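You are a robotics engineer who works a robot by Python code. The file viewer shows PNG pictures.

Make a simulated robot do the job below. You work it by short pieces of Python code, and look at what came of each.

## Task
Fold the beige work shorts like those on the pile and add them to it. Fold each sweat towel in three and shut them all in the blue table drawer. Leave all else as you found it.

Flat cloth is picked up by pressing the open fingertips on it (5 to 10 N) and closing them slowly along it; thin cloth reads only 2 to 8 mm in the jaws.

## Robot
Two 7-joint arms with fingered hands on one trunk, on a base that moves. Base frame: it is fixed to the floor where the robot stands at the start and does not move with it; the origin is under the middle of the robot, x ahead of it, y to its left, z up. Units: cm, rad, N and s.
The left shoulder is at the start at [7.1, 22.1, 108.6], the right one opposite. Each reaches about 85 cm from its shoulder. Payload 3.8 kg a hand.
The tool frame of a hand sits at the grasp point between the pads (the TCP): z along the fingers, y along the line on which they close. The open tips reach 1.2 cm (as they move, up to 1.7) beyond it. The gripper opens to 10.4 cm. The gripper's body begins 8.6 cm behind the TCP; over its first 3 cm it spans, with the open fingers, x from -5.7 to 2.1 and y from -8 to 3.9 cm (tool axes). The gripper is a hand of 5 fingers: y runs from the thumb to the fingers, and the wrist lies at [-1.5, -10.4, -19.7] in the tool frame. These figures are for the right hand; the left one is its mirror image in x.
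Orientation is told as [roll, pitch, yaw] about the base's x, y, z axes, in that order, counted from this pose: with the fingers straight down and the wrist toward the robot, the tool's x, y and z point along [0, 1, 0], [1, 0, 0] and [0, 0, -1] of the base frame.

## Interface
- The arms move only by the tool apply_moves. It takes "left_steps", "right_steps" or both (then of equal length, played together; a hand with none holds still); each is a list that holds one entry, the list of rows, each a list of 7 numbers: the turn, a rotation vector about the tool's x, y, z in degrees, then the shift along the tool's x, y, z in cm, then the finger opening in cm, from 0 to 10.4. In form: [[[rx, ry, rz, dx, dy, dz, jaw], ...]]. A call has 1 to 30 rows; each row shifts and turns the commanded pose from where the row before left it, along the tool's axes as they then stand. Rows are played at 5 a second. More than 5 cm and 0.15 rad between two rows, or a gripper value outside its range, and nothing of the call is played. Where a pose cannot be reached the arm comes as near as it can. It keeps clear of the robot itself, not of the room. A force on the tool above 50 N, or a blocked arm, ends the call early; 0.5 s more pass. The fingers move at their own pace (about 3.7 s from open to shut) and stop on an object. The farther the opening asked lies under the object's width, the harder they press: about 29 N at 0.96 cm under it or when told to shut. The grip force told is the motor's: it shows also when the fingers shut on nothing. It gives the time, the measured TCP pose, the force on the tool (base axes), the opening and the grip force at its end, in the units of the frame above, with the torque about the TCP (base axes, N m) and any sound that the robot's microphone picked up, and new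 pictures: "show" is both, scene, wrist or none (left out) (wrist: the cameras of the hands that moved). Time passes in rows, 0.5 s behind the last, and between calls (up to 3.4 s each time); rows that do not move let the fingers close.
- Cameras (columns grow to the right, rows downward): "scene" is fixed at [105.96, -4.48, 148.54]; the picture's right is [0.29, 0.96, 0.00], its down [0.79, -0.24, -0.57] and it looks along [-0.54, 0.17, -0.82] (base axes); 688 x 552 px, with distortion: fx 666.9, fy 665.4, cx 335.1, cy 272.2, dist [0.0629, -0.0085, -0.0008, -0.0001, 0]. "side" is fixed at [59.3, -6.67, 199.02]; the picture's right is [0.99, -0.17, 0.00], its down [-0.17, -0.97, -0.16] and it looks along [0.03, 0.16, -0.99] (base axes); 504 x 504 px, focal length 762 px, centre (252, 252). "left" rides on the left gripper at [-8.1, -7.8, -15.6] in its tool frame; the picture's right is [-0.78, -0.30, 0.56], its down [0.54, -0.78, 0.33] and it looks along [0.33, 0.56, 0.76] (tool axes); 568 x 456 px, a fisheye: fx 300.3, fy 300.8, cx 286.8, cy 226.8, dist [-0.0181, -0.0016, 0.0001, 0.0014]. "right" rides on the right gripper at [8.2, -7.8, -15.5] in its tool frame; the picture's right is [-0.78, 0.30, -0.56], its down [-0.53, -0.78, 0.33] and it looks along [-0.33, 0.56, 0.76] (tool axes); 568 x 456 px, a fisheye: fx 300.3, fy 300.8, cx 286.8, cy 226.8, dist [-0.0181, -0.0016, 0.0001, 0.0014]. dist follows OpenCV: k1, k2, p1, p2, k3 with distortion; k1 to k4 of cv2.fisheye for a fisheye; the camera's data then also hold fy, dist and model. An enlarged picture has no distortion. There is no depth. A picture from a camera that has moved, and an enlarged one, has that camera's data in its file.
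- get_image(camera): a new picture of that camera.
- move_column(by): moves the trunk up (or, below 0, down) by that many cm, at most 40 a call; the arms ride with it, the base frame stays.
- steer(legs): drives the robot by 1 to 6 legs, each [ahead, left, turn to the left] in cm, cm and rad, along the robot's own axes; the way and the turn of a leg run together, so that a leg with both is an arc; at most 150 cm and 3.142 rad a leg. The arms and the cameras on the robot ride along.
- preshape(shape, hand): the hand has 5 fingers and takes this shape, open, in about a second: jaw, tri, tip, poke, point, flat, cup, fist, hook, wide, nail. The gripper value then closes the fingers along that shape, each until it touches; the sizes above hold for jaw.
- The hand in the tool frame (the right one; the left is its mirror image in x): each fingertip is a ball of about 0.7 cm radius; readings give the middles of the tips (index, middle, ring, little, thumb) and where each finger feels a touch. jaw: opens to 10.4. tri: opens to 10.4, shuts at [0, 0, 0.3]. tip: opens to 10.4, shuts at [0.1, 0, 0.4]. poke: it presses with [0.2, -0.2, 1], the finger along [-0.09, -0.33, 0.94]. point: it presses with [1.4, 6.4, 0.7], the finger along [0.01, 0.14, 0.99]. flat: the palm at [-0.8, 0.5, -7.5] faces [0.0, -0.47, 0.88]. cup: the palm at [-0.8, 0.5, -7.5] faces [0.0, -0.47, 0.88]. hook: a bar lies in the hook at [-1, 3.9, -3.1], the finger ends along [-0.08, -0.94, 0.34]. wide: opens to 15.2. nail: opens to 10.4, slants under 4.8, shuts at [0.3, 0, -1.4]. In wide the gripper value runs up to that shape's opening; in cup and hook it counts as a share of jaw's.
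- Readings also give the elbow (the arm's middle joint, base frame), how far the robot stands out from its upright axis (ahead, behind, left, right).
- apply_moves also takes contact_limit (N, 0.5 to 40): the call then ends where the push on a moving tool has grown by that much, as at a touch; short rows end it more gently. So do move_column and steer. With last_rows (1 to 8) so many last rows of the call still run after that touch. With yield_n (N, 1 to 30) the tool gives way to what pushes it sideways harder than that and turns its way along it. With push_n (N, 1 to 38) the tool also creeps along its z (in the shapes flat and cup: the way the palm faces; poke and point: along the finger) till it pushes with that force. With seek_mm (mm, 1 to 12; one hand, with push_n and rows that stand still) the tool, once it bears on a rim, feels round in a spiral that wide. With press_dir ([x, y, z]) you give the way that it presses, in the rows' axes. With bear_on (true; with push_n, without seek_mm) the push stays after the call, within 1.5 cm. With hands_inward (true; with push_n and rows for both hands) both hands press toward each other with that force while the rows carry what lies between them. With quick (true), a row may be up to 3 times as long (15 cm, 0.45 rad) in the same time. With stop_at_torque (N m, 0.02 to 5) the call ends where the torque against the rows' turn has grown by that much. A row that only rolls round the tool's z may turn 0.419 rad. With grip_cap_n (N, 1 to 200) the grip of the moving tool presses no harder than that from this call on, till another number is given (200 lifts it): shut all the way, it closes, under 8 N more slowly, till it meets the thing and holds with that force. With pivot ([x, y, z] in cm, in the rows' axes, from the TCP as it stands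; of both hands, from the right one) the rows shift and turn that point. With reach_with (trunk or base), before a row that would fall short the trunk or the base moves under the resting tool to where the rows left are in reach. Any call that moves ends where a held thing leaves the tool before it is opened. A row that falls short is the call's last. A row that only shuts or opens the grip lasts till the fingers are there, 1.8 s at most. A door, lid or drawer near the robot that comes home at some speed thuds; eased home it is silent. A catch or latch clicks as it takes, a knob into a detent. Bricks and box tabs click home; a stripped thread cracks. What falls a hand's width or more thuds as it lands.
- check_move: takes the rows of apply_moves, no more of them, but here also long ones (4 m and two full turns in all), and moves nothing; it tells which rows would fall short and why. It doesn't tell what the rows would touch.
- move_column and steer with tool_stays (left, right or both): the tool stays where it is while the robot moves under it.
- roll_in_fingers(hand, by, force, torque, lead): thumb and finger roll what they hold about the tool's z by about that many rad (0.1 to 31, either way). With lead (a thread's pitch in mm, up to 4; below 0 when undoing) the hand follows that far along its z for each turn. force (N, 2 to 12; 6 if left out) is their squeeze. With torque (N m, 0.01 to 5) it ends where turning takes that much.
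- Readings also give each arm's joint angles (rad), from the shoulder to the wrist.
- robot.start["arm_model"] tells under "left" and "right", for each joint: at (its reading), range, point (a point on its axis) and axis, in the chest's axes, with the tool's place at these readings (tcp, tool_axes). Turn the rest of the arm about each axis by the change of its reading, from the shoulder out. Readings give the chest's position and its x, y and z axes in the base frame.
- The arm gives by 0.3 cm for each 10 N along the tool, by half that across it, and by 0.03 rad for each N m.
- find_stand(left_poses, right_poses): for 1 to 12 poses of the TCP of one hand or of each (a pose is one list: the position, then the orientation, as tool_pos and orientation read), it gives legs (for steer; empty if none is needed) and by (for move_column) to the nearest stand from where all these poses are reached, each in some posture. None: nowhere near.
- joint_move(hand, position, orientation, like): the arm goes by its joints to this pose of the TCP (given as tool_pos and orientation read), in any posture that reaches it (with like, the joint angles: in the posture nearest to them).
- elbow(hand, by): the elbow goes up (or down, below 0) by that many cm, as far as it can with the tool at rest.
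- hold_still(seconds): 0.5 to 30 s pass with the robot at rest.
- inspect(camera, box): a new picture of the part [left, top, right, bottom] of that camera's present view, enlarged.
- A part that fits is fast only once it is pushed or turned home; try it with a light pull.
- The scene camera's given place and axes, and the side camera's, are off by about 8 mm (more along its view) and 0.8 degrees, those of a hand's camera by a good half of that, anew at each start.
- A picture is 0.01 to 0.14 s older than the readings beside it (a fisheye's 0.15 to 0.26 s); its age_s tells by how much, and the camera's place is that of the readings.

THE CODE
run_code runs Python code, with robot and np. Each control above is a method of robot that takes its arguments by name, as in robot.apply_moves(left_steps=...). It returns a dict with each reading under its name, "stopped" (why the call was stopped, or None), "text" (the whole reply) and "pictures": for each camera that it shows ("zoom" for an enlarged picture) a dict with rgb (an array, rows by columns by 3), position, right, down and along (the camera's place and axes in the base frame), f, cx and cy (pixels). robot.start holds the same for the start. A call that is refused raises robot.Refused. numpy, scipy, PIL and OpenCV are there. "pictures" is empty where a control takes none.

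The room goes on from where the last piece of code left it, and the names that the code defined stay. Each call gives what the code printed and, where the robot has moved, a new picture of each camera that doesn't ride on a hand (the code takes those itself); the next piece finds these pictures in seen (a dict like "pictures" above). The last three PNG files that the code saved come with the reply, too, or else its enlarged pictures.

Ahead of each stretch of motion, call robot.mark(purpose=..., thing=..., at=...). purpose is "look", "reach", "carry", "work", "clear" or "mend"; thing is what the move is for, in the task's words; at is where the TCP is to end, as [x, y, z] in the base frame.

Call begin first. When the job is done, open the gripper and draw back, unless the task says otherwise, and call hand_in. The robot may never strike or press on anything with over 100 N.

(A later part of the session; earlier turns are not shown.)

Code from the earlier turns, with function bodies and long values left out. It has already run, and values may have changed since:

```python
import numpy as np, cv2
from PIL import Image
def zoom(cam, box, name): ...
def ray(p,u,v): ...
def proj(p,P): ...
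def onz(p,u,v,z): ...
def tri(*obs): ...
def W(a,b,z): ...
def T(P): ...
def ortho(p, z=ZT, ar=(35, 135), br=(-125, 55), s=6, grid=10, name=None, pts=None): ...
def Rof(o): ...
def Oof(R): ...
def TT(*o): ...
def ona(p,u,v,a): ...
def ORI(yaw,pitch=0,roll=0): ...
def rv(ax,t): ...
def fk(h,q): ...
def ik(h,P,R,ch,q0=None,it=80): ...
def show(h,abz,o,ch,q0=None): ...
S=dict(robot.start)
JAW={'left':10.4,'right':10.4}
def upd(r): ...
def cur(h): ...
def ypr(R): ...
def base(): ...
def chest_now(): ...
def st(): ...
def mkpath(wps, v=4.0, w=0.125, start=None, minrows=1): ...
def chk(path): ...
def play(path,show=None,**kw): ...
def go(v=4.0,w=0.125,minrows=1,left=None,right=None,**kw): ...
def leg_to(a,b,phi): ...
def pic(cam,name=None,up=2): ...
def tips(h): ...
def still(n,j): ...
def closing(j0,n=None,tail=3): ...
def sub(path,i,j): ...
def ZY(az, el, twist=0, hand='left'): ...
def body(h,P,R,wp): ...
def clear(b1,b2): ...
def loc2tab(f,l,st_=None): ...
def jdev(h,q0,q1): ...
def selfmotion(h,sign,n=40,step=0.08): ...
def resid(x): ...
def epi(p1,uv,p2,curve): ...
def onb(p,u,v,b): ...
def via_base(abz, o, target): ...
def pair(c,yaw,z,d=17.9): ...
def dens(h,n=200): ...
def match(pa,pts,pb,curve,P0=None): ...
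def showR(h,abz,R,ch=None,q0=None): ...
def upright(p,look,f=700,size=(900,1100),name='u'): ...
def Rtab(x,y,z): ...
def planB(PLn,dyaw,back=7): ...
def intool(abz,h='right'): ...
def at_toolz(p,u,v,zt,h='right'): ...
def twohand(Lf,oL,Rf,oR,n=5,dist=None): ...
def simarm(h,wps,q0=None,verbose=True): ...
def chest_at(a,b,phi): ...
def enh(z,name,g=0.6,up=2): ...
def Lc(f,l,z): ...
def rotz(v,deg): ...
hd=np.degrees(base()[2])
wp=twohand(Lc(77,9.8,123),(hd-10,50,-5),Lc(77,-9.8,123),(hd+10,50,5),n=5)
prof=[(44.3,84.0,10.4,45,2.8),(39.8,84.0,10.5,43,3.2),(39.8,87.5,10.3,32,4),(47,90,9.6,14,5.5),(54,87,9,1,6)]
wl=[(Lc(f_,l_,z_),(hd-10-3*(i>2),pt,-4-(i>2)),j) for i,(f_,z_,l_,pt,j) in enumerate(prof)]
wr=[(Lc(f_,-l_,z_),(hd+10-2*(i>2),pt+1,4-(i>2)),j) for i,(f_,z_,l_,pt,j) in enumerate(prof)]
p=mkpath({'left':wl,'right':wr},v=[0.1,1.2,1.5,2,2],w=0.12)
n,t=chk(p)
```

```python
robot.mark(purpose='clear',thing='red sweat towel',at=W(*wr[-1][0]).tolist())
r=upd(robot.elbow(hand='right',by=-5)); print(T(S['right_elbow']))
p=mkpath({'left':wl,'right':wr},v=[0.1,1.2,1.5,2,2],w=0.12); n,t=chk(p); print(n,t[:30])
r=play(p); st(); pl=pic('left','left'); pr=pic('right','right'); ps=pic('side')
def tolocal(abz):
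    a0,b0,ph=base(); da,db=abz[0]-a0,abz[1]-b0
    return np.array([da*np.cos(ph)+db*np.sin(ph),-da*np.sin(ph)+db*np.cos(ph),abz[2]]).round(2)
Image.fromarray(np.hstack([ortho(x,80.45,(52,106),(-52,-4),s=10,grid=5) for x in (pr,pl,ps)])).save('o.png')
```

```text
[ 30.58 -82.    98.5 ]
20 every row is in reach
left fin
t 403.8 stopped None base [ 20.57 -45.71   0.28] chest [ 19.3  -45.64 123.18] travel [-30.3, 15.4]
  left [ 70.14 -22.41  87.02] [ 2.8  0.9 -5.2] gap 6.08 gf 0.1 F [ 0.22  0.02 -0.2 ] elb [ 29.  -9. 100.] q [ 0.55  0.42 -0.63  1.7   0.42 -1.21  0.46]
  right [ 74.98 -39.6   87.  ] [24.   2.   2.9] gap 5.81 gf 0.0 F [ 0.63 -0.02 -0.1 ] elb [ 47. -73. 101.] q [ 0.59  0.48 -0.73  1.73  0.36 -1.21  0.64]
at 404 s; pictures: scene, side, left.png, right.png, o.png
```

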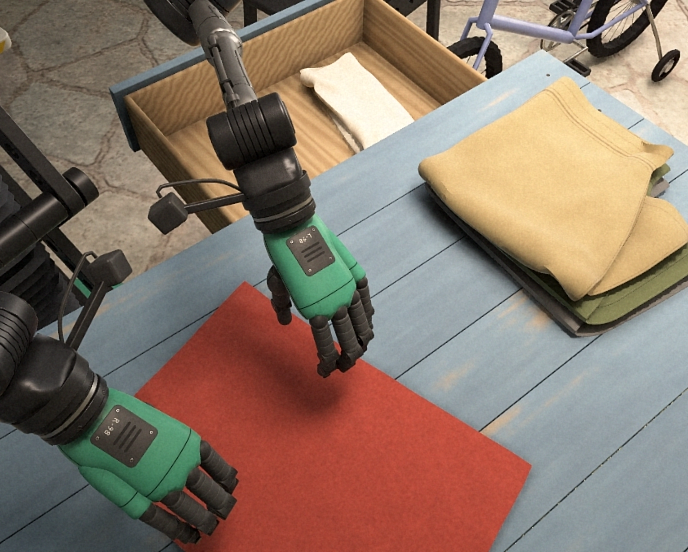

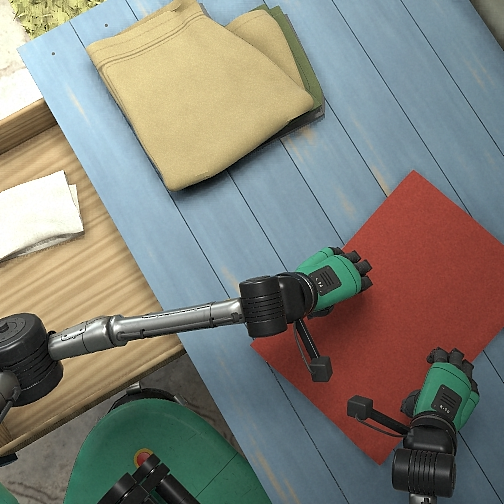

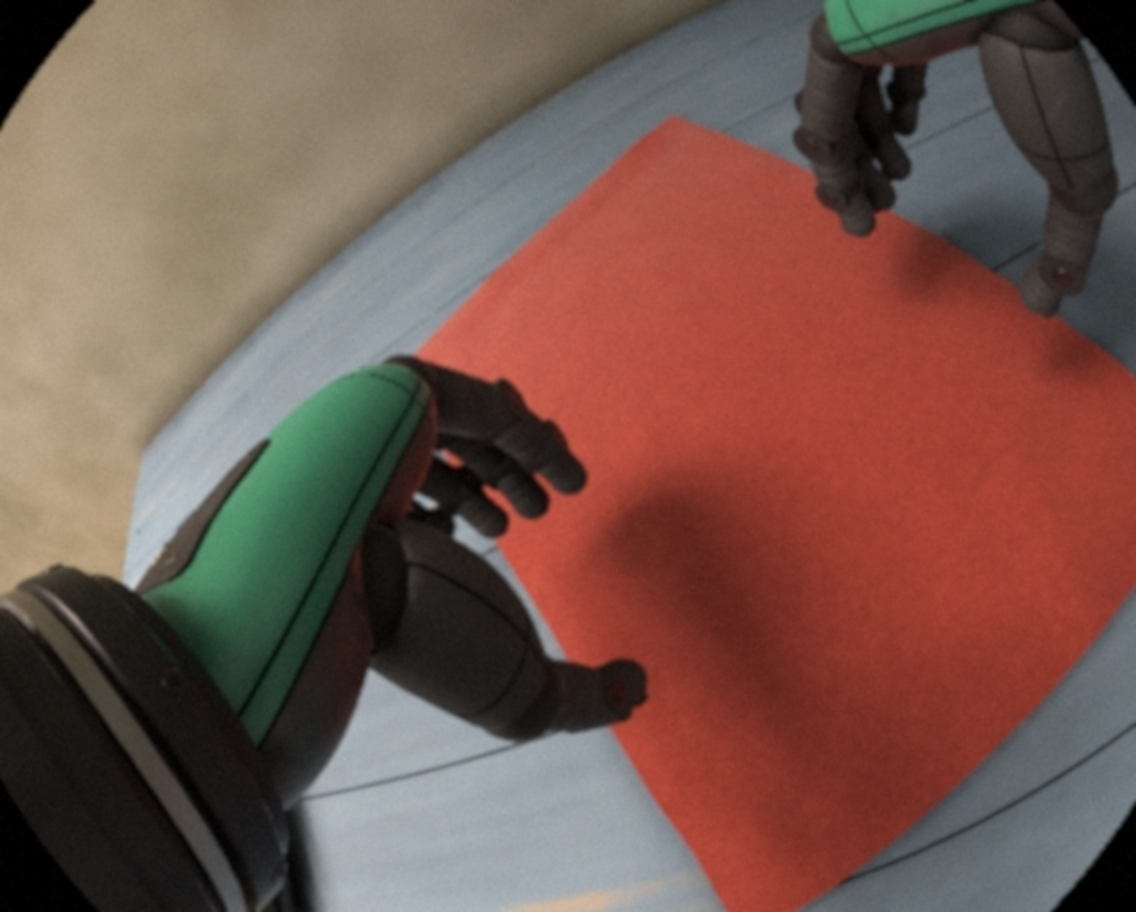

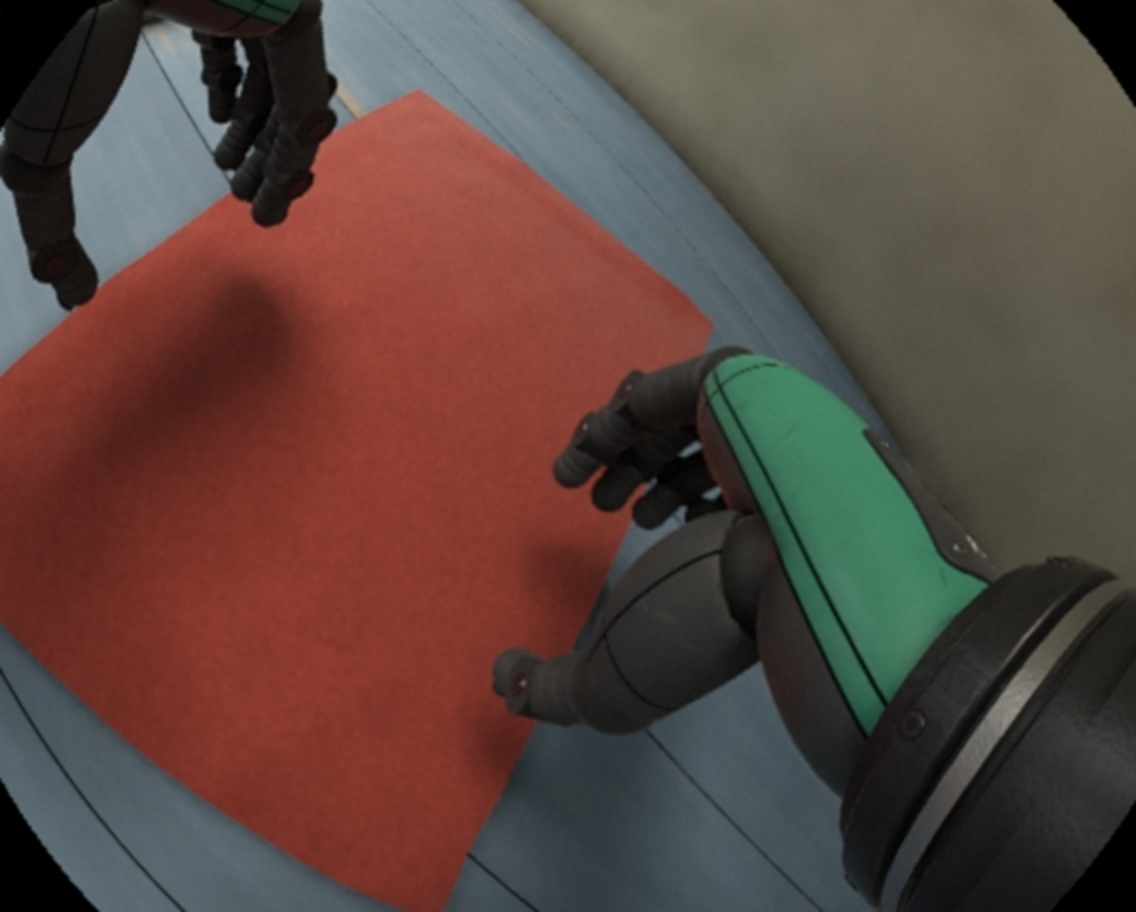

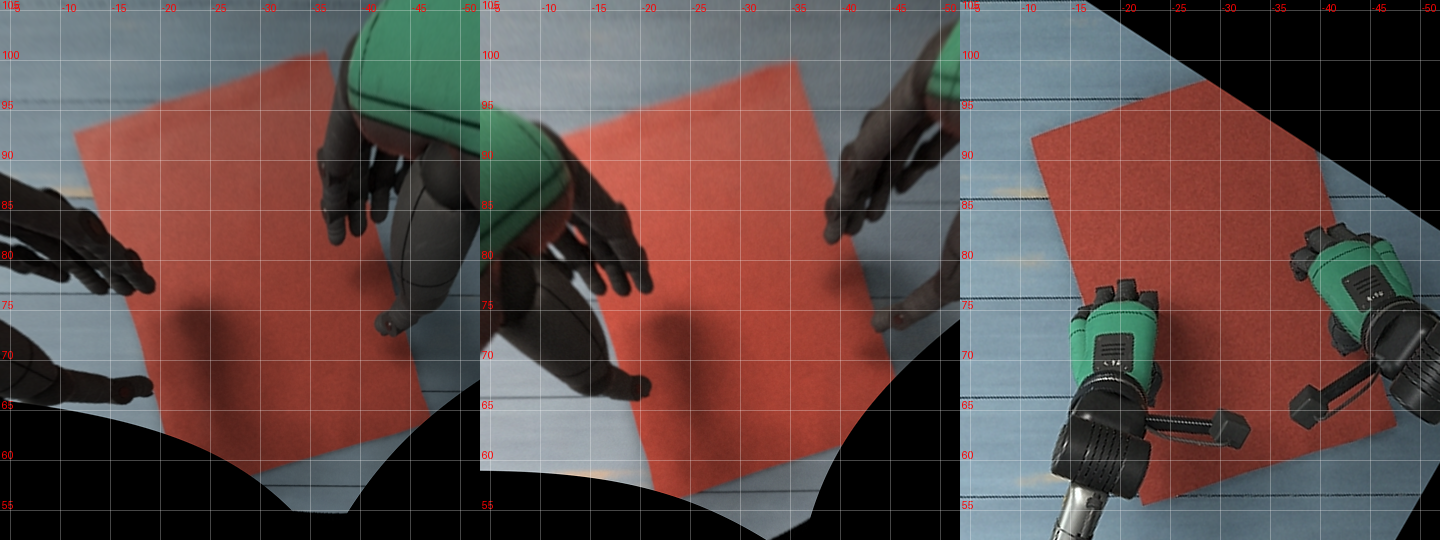

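```python
NL=T(onz(ps,251,344,80.45)); NRr=T(onz(ps,381,464,80.45)); FL=T(onz(ps,414,170,80.45)); print(NL,NRr,FL)
NL=np.array([55.6,-22.2]); u_=np.array([0.957,0.29]); v_=np.array([0.297,-0.955])
PLp=NL+12.7*u_+4.3*v_; PRp=NL+12.7*u_+22.3*v_; print(PLp,PRp)
g=4.6
wl=[((*PLp,84),(7,0,-4),g),((*PLp,82.1),(7,0,-4),g)]; wr=[((*PRp,84),(24,0,3),g),((*PRp,82.1),(24,0,3),g)]
p=mkpath({'left':wl,'right':wr},v=[0.7,0.6]); n,t=chk(p); print(n,t[:60])
if t.startswith('every'):
    robot.mark(purpose='reach',thing='red sweat towel',at=W(*PRp,81.5).tolist())
    r=play(p); 
    def sweep(g,n=12): return [[0,0,0,0,0,0.25,g],[0,0,0,0,0,0.25,g]]+still(3,g)+[[0,0,0,0,round(-(g-0.9)/2/n,4),0,round(float(j),3)] for j in np.linspace(g,0.9,n+1)[1:]]+still(4,0)
    r=upd(robot.apply_moves(left_steps=[sweep(g)],right_steps=[sweep(g)],push_n=7,grip_cap_n=16)); JAW['left']=JAW['right']=0; st()
    print(S['left_fingertips'],S['right_fingertips'])
    pl=pic('left','left'); pr=pic('right','right')
```

```text
[ 55.75 -22.26  80.45] [ 63.78 -47.64  80.45] [ 92.31 -11.24  80.45]
[ 69.031  -22.6235] [ 74.377  -39.8135]
8 every row is in reach
left fingertips at the last pose, as n
t 410.6 stopped None base [ 20.58 -45.7    0.28] chest [ 19.17 -45.66 123.13] travel [-30.3, 15.4]
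  left [ 67.45 -22.98  81.23] [ 7.2  1.  -4.1] gap 1.16 gf 15.2 F [ 3.55 -0.78  7.6 ] elb [ 25. -10.  98.] q [ 0.42  0.42 -0.66  1.71  0.26 -1.12  0.58]
  right [ 72.88 -40.42  81.53] [24.   0.7  2.9] gap 1.38 gf 16.0 F [2.56 1.72 8.  ] elb [ 45. -74. 100.] q [ 0.51  0.5  -0.77  1.7   0.31 -1.12  0.68]
[[-0.66, 1.21, 0.41], [1.11, 1.35, 0.22], [2.77, 0.91, -0.07], [4.31, 1.09, -1.22], [-0.1, -0.33, 0.03]] [[0.64, 1.29, 0.23], [-1.04, 1.57, 0.33], [-2.67, 1.04, 0.05], [-4.19, 1.18, -1.15], [0.11, -0.39, -0.01]]
at 411 s; pictures: scene, side, left.png, right.png
```

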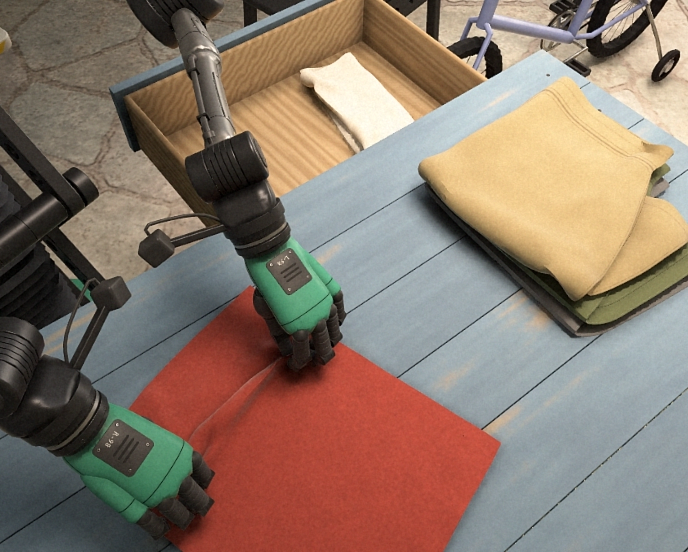

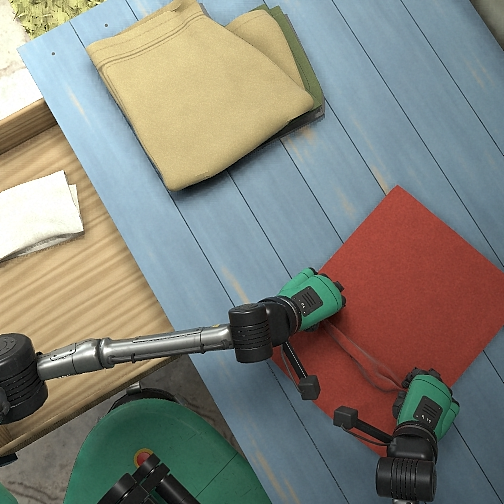

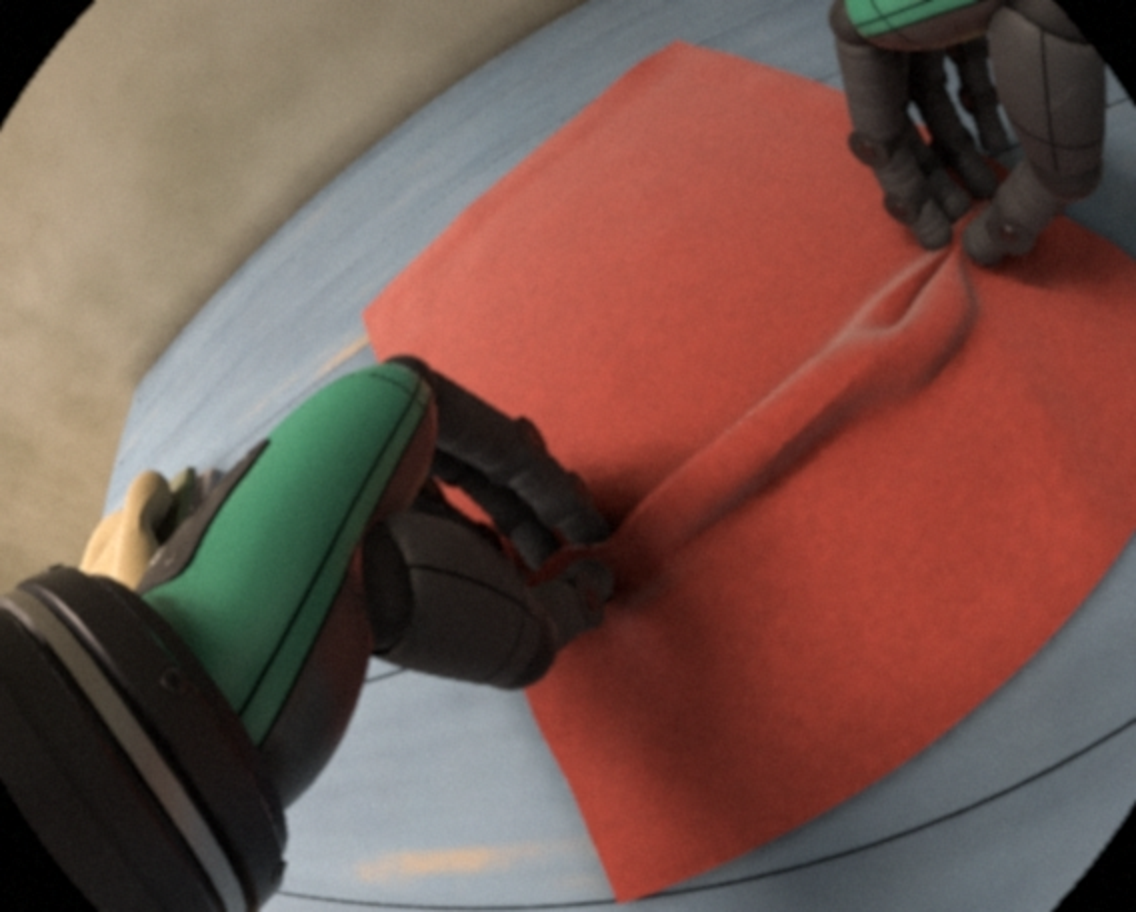

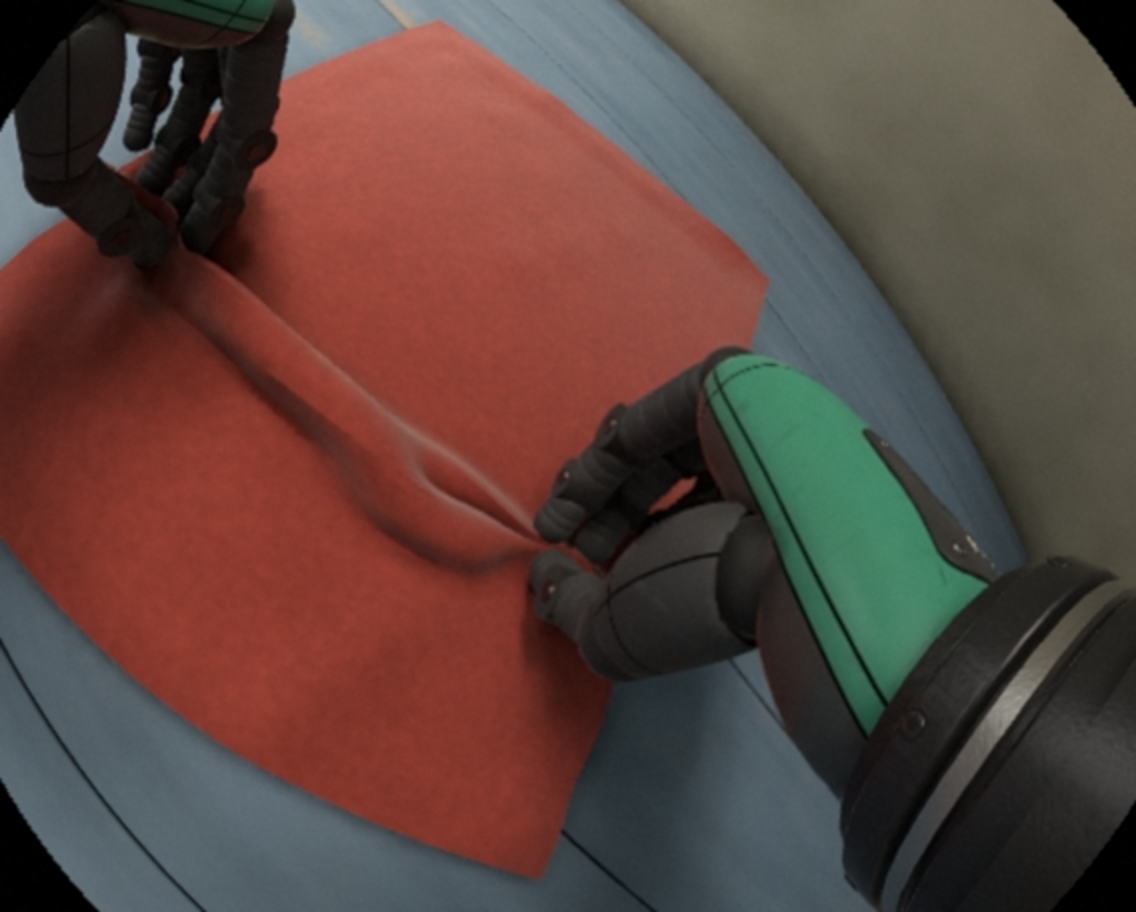

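```python
L_=T(cur('left')[0]); R_=T(cur('right')[0]); uu=np.array([*u_,0])
robot.mark(purpose='mend',thing='red sweat towel',at=W(*(R_+[0,0,1])).tolist())
p=mkpath({'left':[(tuple(L_+0.8*uu+[0,0,4.2]),(9,1,-4),0)],'right':[(tuple(R_+0.8*uu+[0,0,3.9]),(24,1,3),0)]},v=0.9)
r=play(p)
r=upd(robot.apply_moves(right_steps=[[[0,0,0,0,0,0,j] for j in (1.6,2.2,2.8,3.4,3.6,3.6)]])); JAW['right']=3.6; st()
pl=pic('left'); pr=pic('right','right'); z1=zoom('left',[400,60,540,200],'z1'); enh(z1,'z1',0.9,2)
```

```text
t 414.5 stopped None base [ 20.58 -45.7    0.28] chest [ 19.28 -45.62 123.14] travel [-30.3, 15.4]
  left [ 68.08 -22.65  84.89] [ 8.8  0.2 -3.7] gap 0.68 gf 16.2 F [ 1.46  0.21 -0.5 ] elb [ 27. -10.  98.] q [ 0.47  0.4  -0.64  1.76  0.28 -1.25  0.59]
  right [ 73.54 -40.29  84.91] [23.9  0.5  3.1] gap 3.7 gf 0.2 F [ 0.56 -0.21 -0.2 ] elb [ 46. -74. 100.] q [ 0.55  0.51 -0.74  1.75  0.36 -1.2   0.66]
at 415 s; pictures: scene, side, right.png, z1.png
```

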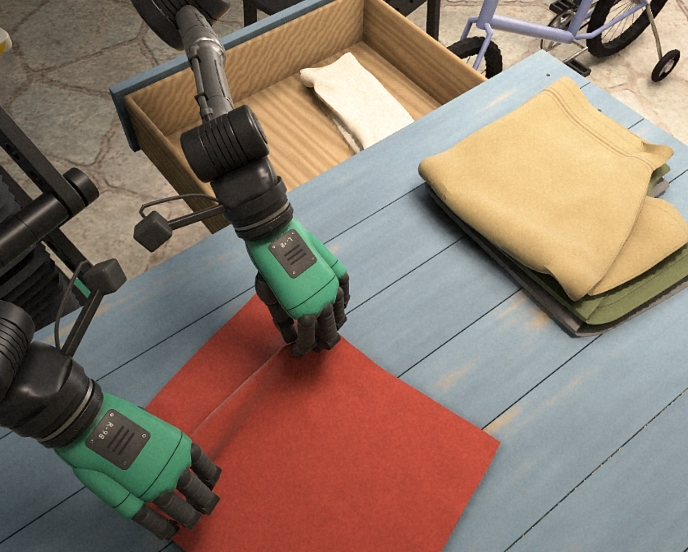

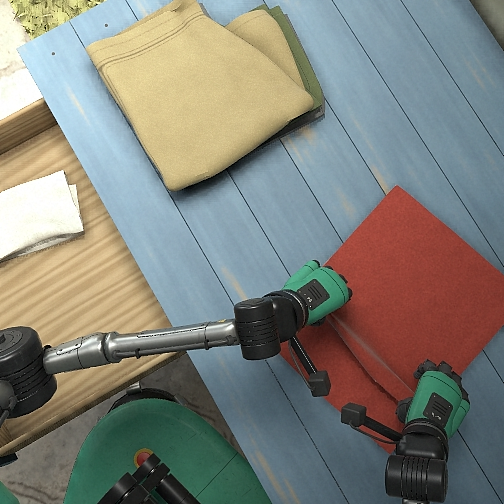

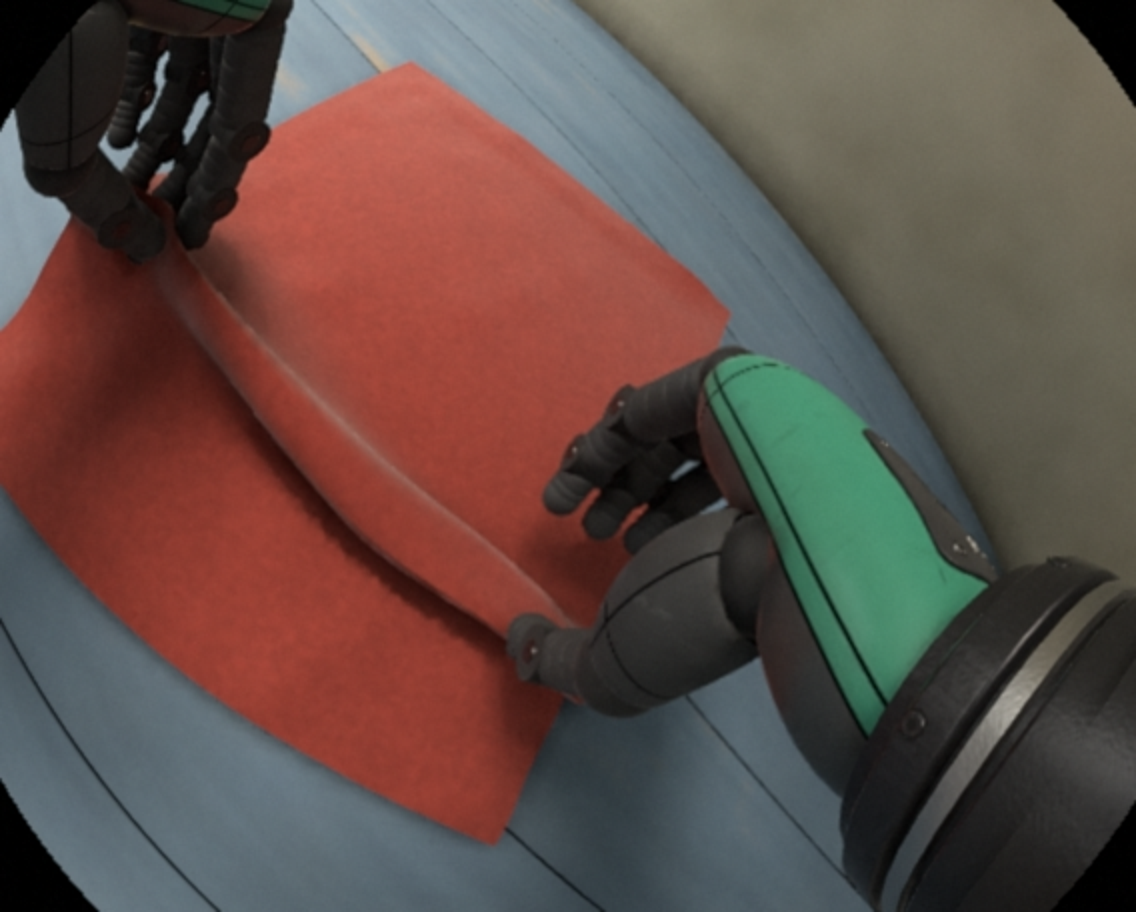

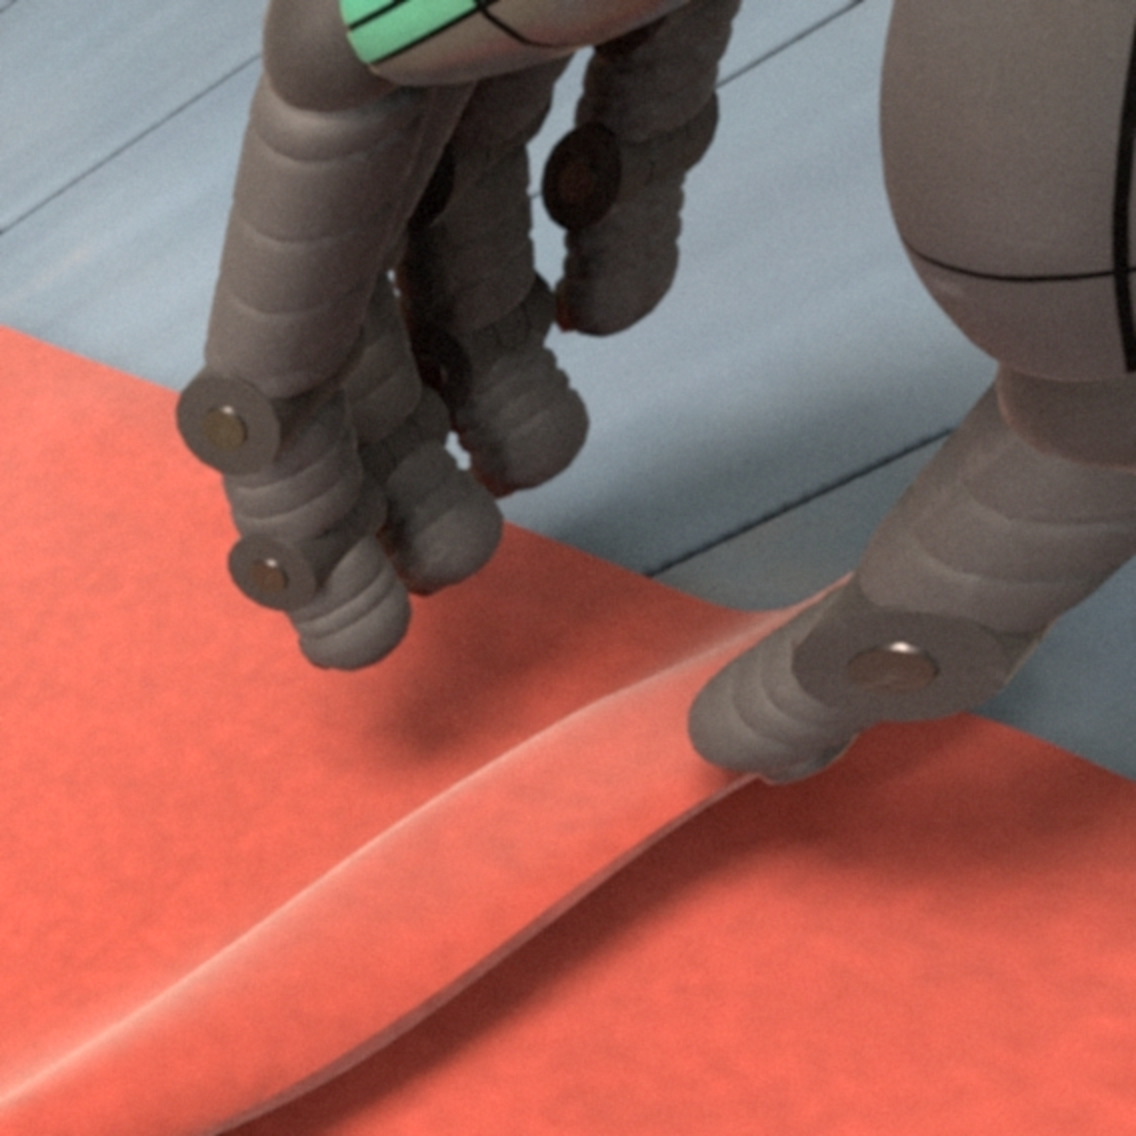

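```python
ps=pic('side'); z5=zoom('side',[310,330,450,470],'z5'); enh(z5,'z5',0.9,2)
Image.fromarray(np.hstack([ortho(x,82.8,(60,84),(-50,-26),s=20,grid=2,pts=[t_ for t_ in tips('right')]) for x in (pr,z1,z5)])).save('o.png')
print(np.round(tips('right'),1))
```

```text
[[ 75.6 -38.7  84.6]
 [ 76.2 -40.2  84.5]
 [ 77.1 -41.8  84.8]
 [ 77.7 -43.3  85.9]
 [ 71.2 -41.3  84.6]]
at 415 s; pictures: z5.png, o.png
```

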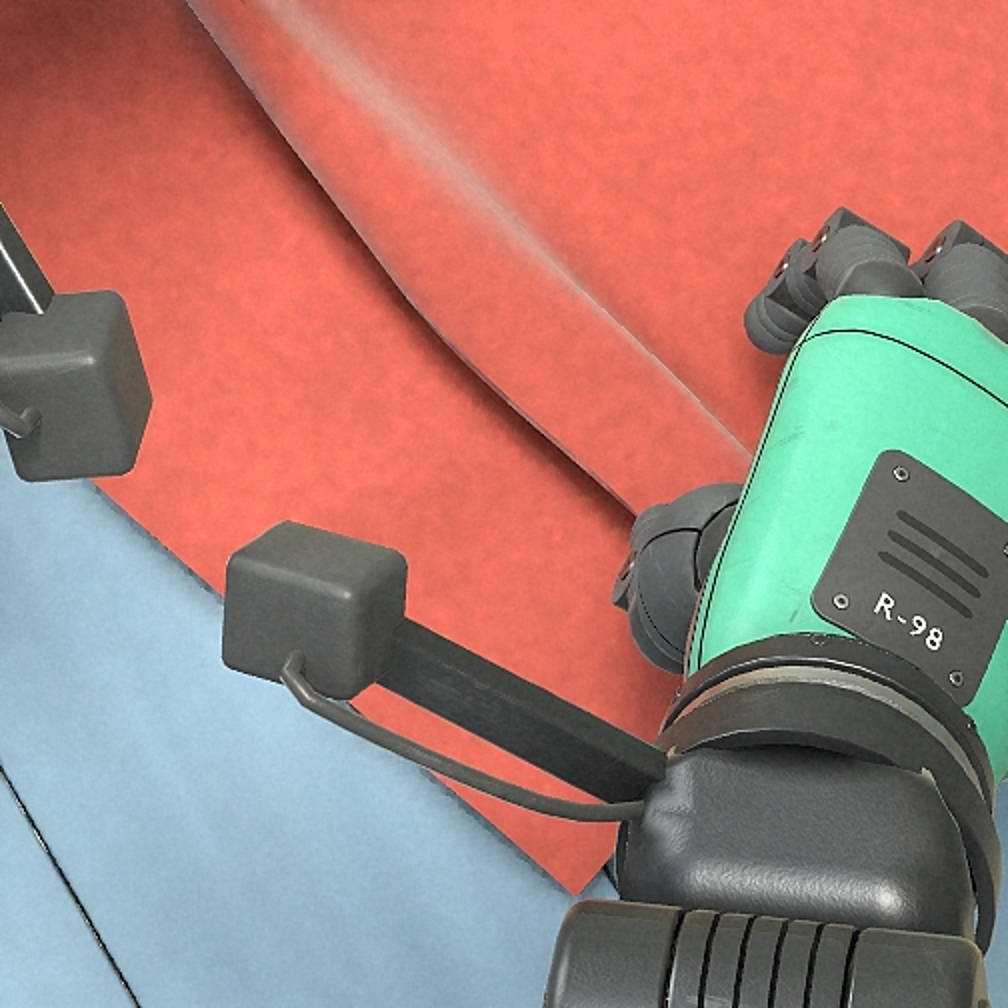

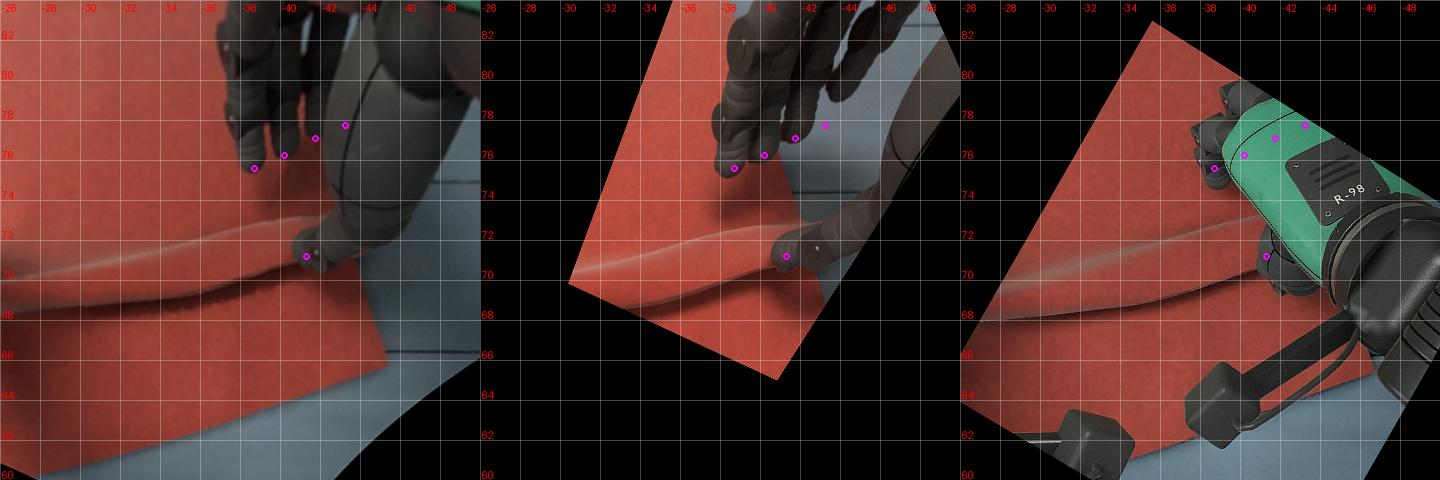

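```python
wr=[((71.6,-40.5,85.0),(22,1,3),4.2),((71.6,-40.5,82.0),(22,1,3),4.2)]
p=mkpath({'right':wr},v=[0.6,0.7]); n,t=chk(p); print(n,t[:40])
r=play(p)
r=upd(robot.apply_moves(right_steps=[closing(4.2,8,3)],grip_cap_n=16)); JAW['right']=0; st(); print(S['right_fingertips'])
pr=pic('right','right'); z1=zoom('left',[400,80,540,220],'z1'); enh(z1,'z1',0.9,1)
```

```text
8 every row is in reach
right fingertips a
t 420.5 stopped None base [ 20.58 -45.7    0.28] chest [ 19.28 -45.62 123.14] travel [-30.3, 15.4]
  left [ 68.07 -22.66  84.88] [ 8.8  0.2 -3.7] gap 0.68 gf 16.6 F [ 1.25 -0.36 -0.6 ] elb [ 27. -10.  98.] q [ 0.47  0.4  -0.64  1.76  0.27 -1.25  0.59]
  right [ 71.55 -40.55  82.  ] [22.1  0.6  3.1] gap 1.0 gf 16.1 F [0.61 0.2  0.1 ] elb [ 44. -74.  99.] q [ 0.47  0.51 -0.76  1.77  0.27 -1.16  0.73]
[[0.66, 1.11, 0.42], [-1.09, 1.18, 0.4], [-2.77, 0.72, -0.01], [-4.2, 0.88, -1.21], [0.22, -0.42, 0.08]]
at 421 s; pictures: scene, side, right.png, z1.png
```

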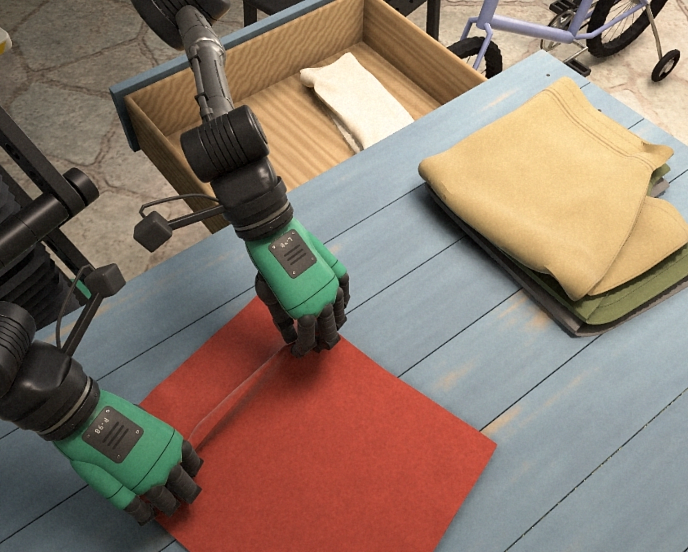

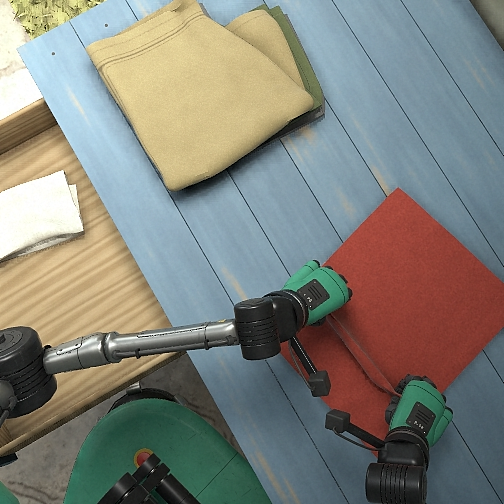

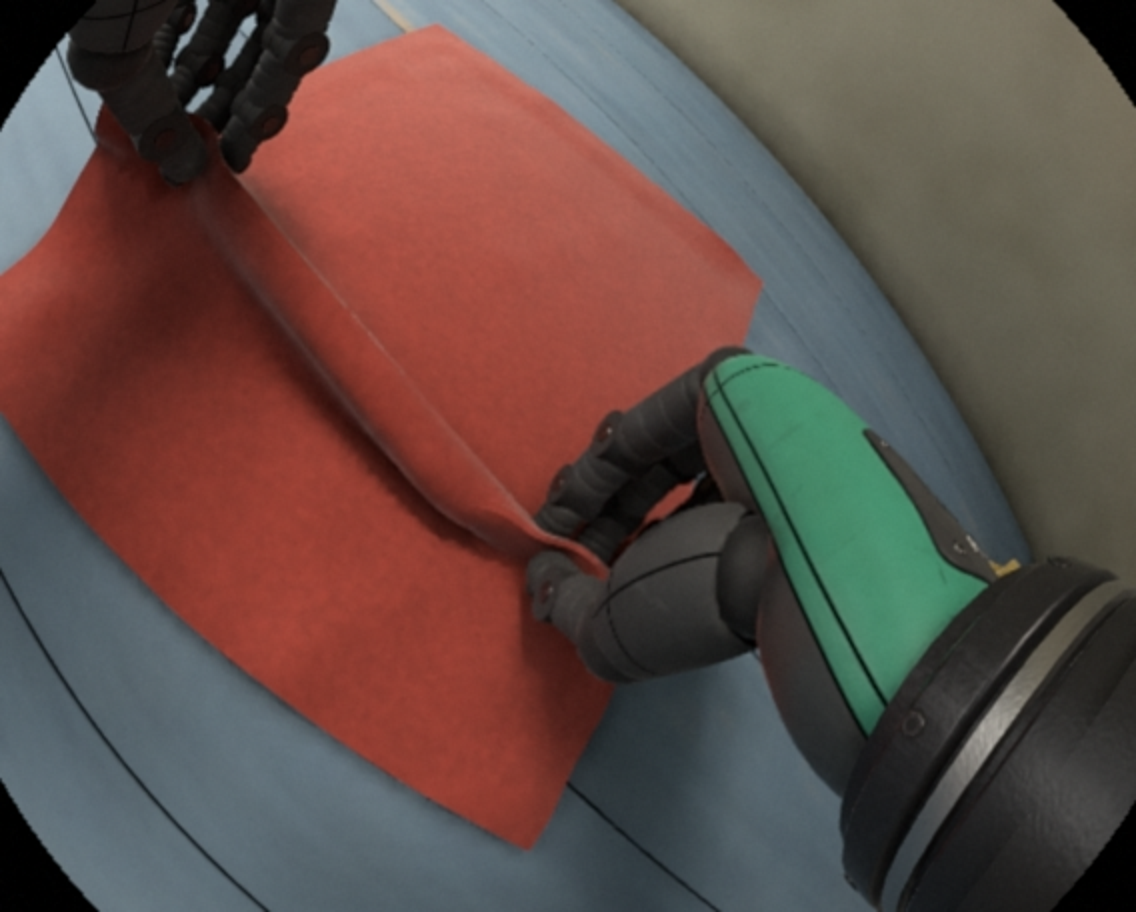

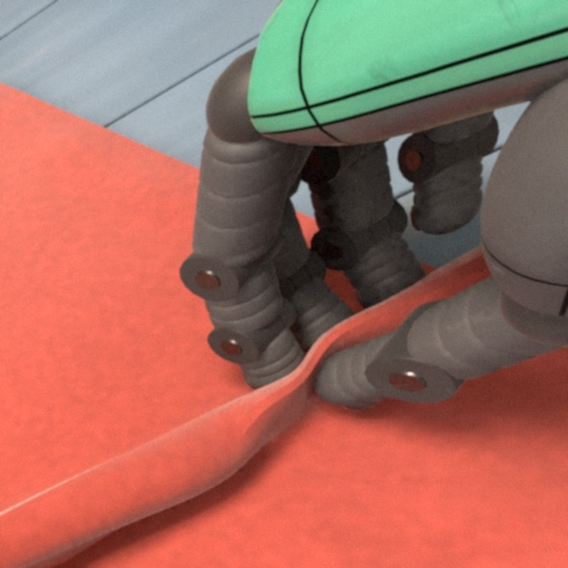

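```python
tgt=(20.5,-45.0,1.5)
L1,oL=via_base((21.3,6.5,108.5),(77,16,-3),tgt); R1,oR=via_base((39.3,6.5,108.3),(92,13,0),tgt)
print(np.round(L1,1),np.round(oL,1),np.round(R1,1),np.round(oR,1))
c0=(T(cur('left')[0])[:2]+T(cur('right')[0])[:2])/2; cE=(np.array(L1[:2])+np.array(R1[:2]))/2; yE=90-np.degrees(tgt[2]-base()[2])
wl=[];wr=[]
for c_,y_,z_,f_ in [(c0+1.5*u_,13,88.5,0.1),(c0+3.5*u_,16,96,0.4),(c0*0.5+cE*0.5+2.5*u_,18,103,0.75),(cE,yE,108.4,1)]:
    l_,r_=pair(c_,y_,z_,18.0)
    wl.append((l_,(y_-8-5*f_,16*f_,-4+f_),0)); wr.append((r_,(y_+7-5*f_,13*f_,3-3*f_),0))
p=mkpath({'left':wl,'right':wr},v=[1.3,2.0,2.2,1.8]); n,t=chk(p); print(n,t[:50],np.linalg.norm(p['left'][1]-p['right'][1],axis=1).round(1)); simarm('right',wr); simarm('left',wl)
if t.startswith('every'):
    robot.mark(purpose='carry',thing='red sweat towel',at=W(39.3,6.5,108.3).tolist())
    r=play(p); st(); print(S['left_fingertips'],S['right_fingertips']); pr=pic('right','right'); pl=pic('left','left')
```

```text
[ 69.3 -29.  108.5] [ 6.8 16.  -3. ] [ 75.4 -45.9 108.3] [21.8 13.   0. ]
17 every row is in reach
left fingertips at the last  [18.4 18.3 18.2 18.1 18.1 18.  18.  18.  17.9 18.  18.  18.1 18.  18.
 18.  18.  18.  18. ]
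right [ 73.3 -39.9  88.5] err 0.01 [ 0.57  0.48 -0.72  1.82  0.3  -1.33  0.73] elbow [ 46.7 -73.1 100.6] wrist [ 63.8 -45.9 107.9]
right [ 75.6 -39.2  96. ] err 0.01 [ 0.7   0.46 -0.68  1.85  0.35 -1.42  0.68] elbow [ 49.4 -72.  102.6] wrist [ 65.  -45.6 114.6]
right [ 76.3 -42.4 103. ] err 0.01 [ 0.75  0.55 -0.6   1.98  0.42 -1.5   0.64] elbow [ 50.4 -74.1 104.4] wrist [ 64.2 -49.  120.6]
right [ 75.4 -45.9 108.4] err 0.01 [ 0.76  0.64 -0.49  2.11  0.51 -1.56  0.62] elbow [ 50.5 -76.6 105.9] wrist [ 62.4 -52.8 125.3]
left [ 69.2 -22.4  88.5] err 0.00 [ 0.53  0.42 -0.61  1.78  0.37 -1.27  0.5 ] elbow [28.1 -9.4 99.5] wrist [ 58.  -20.4 107.8]
left [ 70.7 -21.9  96. ] err 0.01 [ 0.62  0.41 -0.58  1.86  0.37 -1.37  0.53] elbow [ 30.1  -8.9 100.9] wrist [ 57.9 -20.5 114.3]
left [ 70.7 -25.3 103. ] err 0.02 [ 0.7   0.35 -0.6   1.97  0.3  -1.49  0.59] elbow [ 32.7 -10.  101.9] wrist [ 56.2 -24.2 120. ]
left [ 69.3 -29.  108.4] err 0.01 [ 0.78  0.28 -0.65  2.07  0.23 -1.63  0.66] elbow [ 35.1 -11.5 103. ] wrist [ 53.6 -28.3 124.4]
t 424.6 stopped None base [ 20.58 -45.7    0.28] chest [ 19.29 -45.58 123.15] travel [-30.3, 15.4]
  left [ 69.31 -28.92 108.41] [ 6.6 15.8 -2.9] gap 0.62 gf 16.3 F [ 0.85  0.   -0.7 ] elb [ 35. -11. 103.] q [ 0.79  0.28 -0.65  2.06  0.24 -1.63  0.66]
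  right [ 75.24 -45.92 108.4 ] [21.5 13.1  0. ] gap 0.65 gf 16.2 F [ 0.44  0.05 -0.5 ] elb [ 50. -77. 106.] q [ 0.76  0.64 -0.49  2.12  0.51 -1.57  0.63]
[[-0.6, 1.27, 0.41], [1.08, 1.15, 0.31], [2.81, 0.55, 0.03], [4.16, 0.81, -1.2], [-0.08, -0.39, 0.09]] [[0.64, 1.19, 0.53], [-1.09, 1.18, 0.4], [-2.72, 0.47, -0.05], [-4.28, 0.65, -1.3], [0.19, -0.34, 0.08]]
at 425 s; pictures: scene, side, right.png, left.png
```

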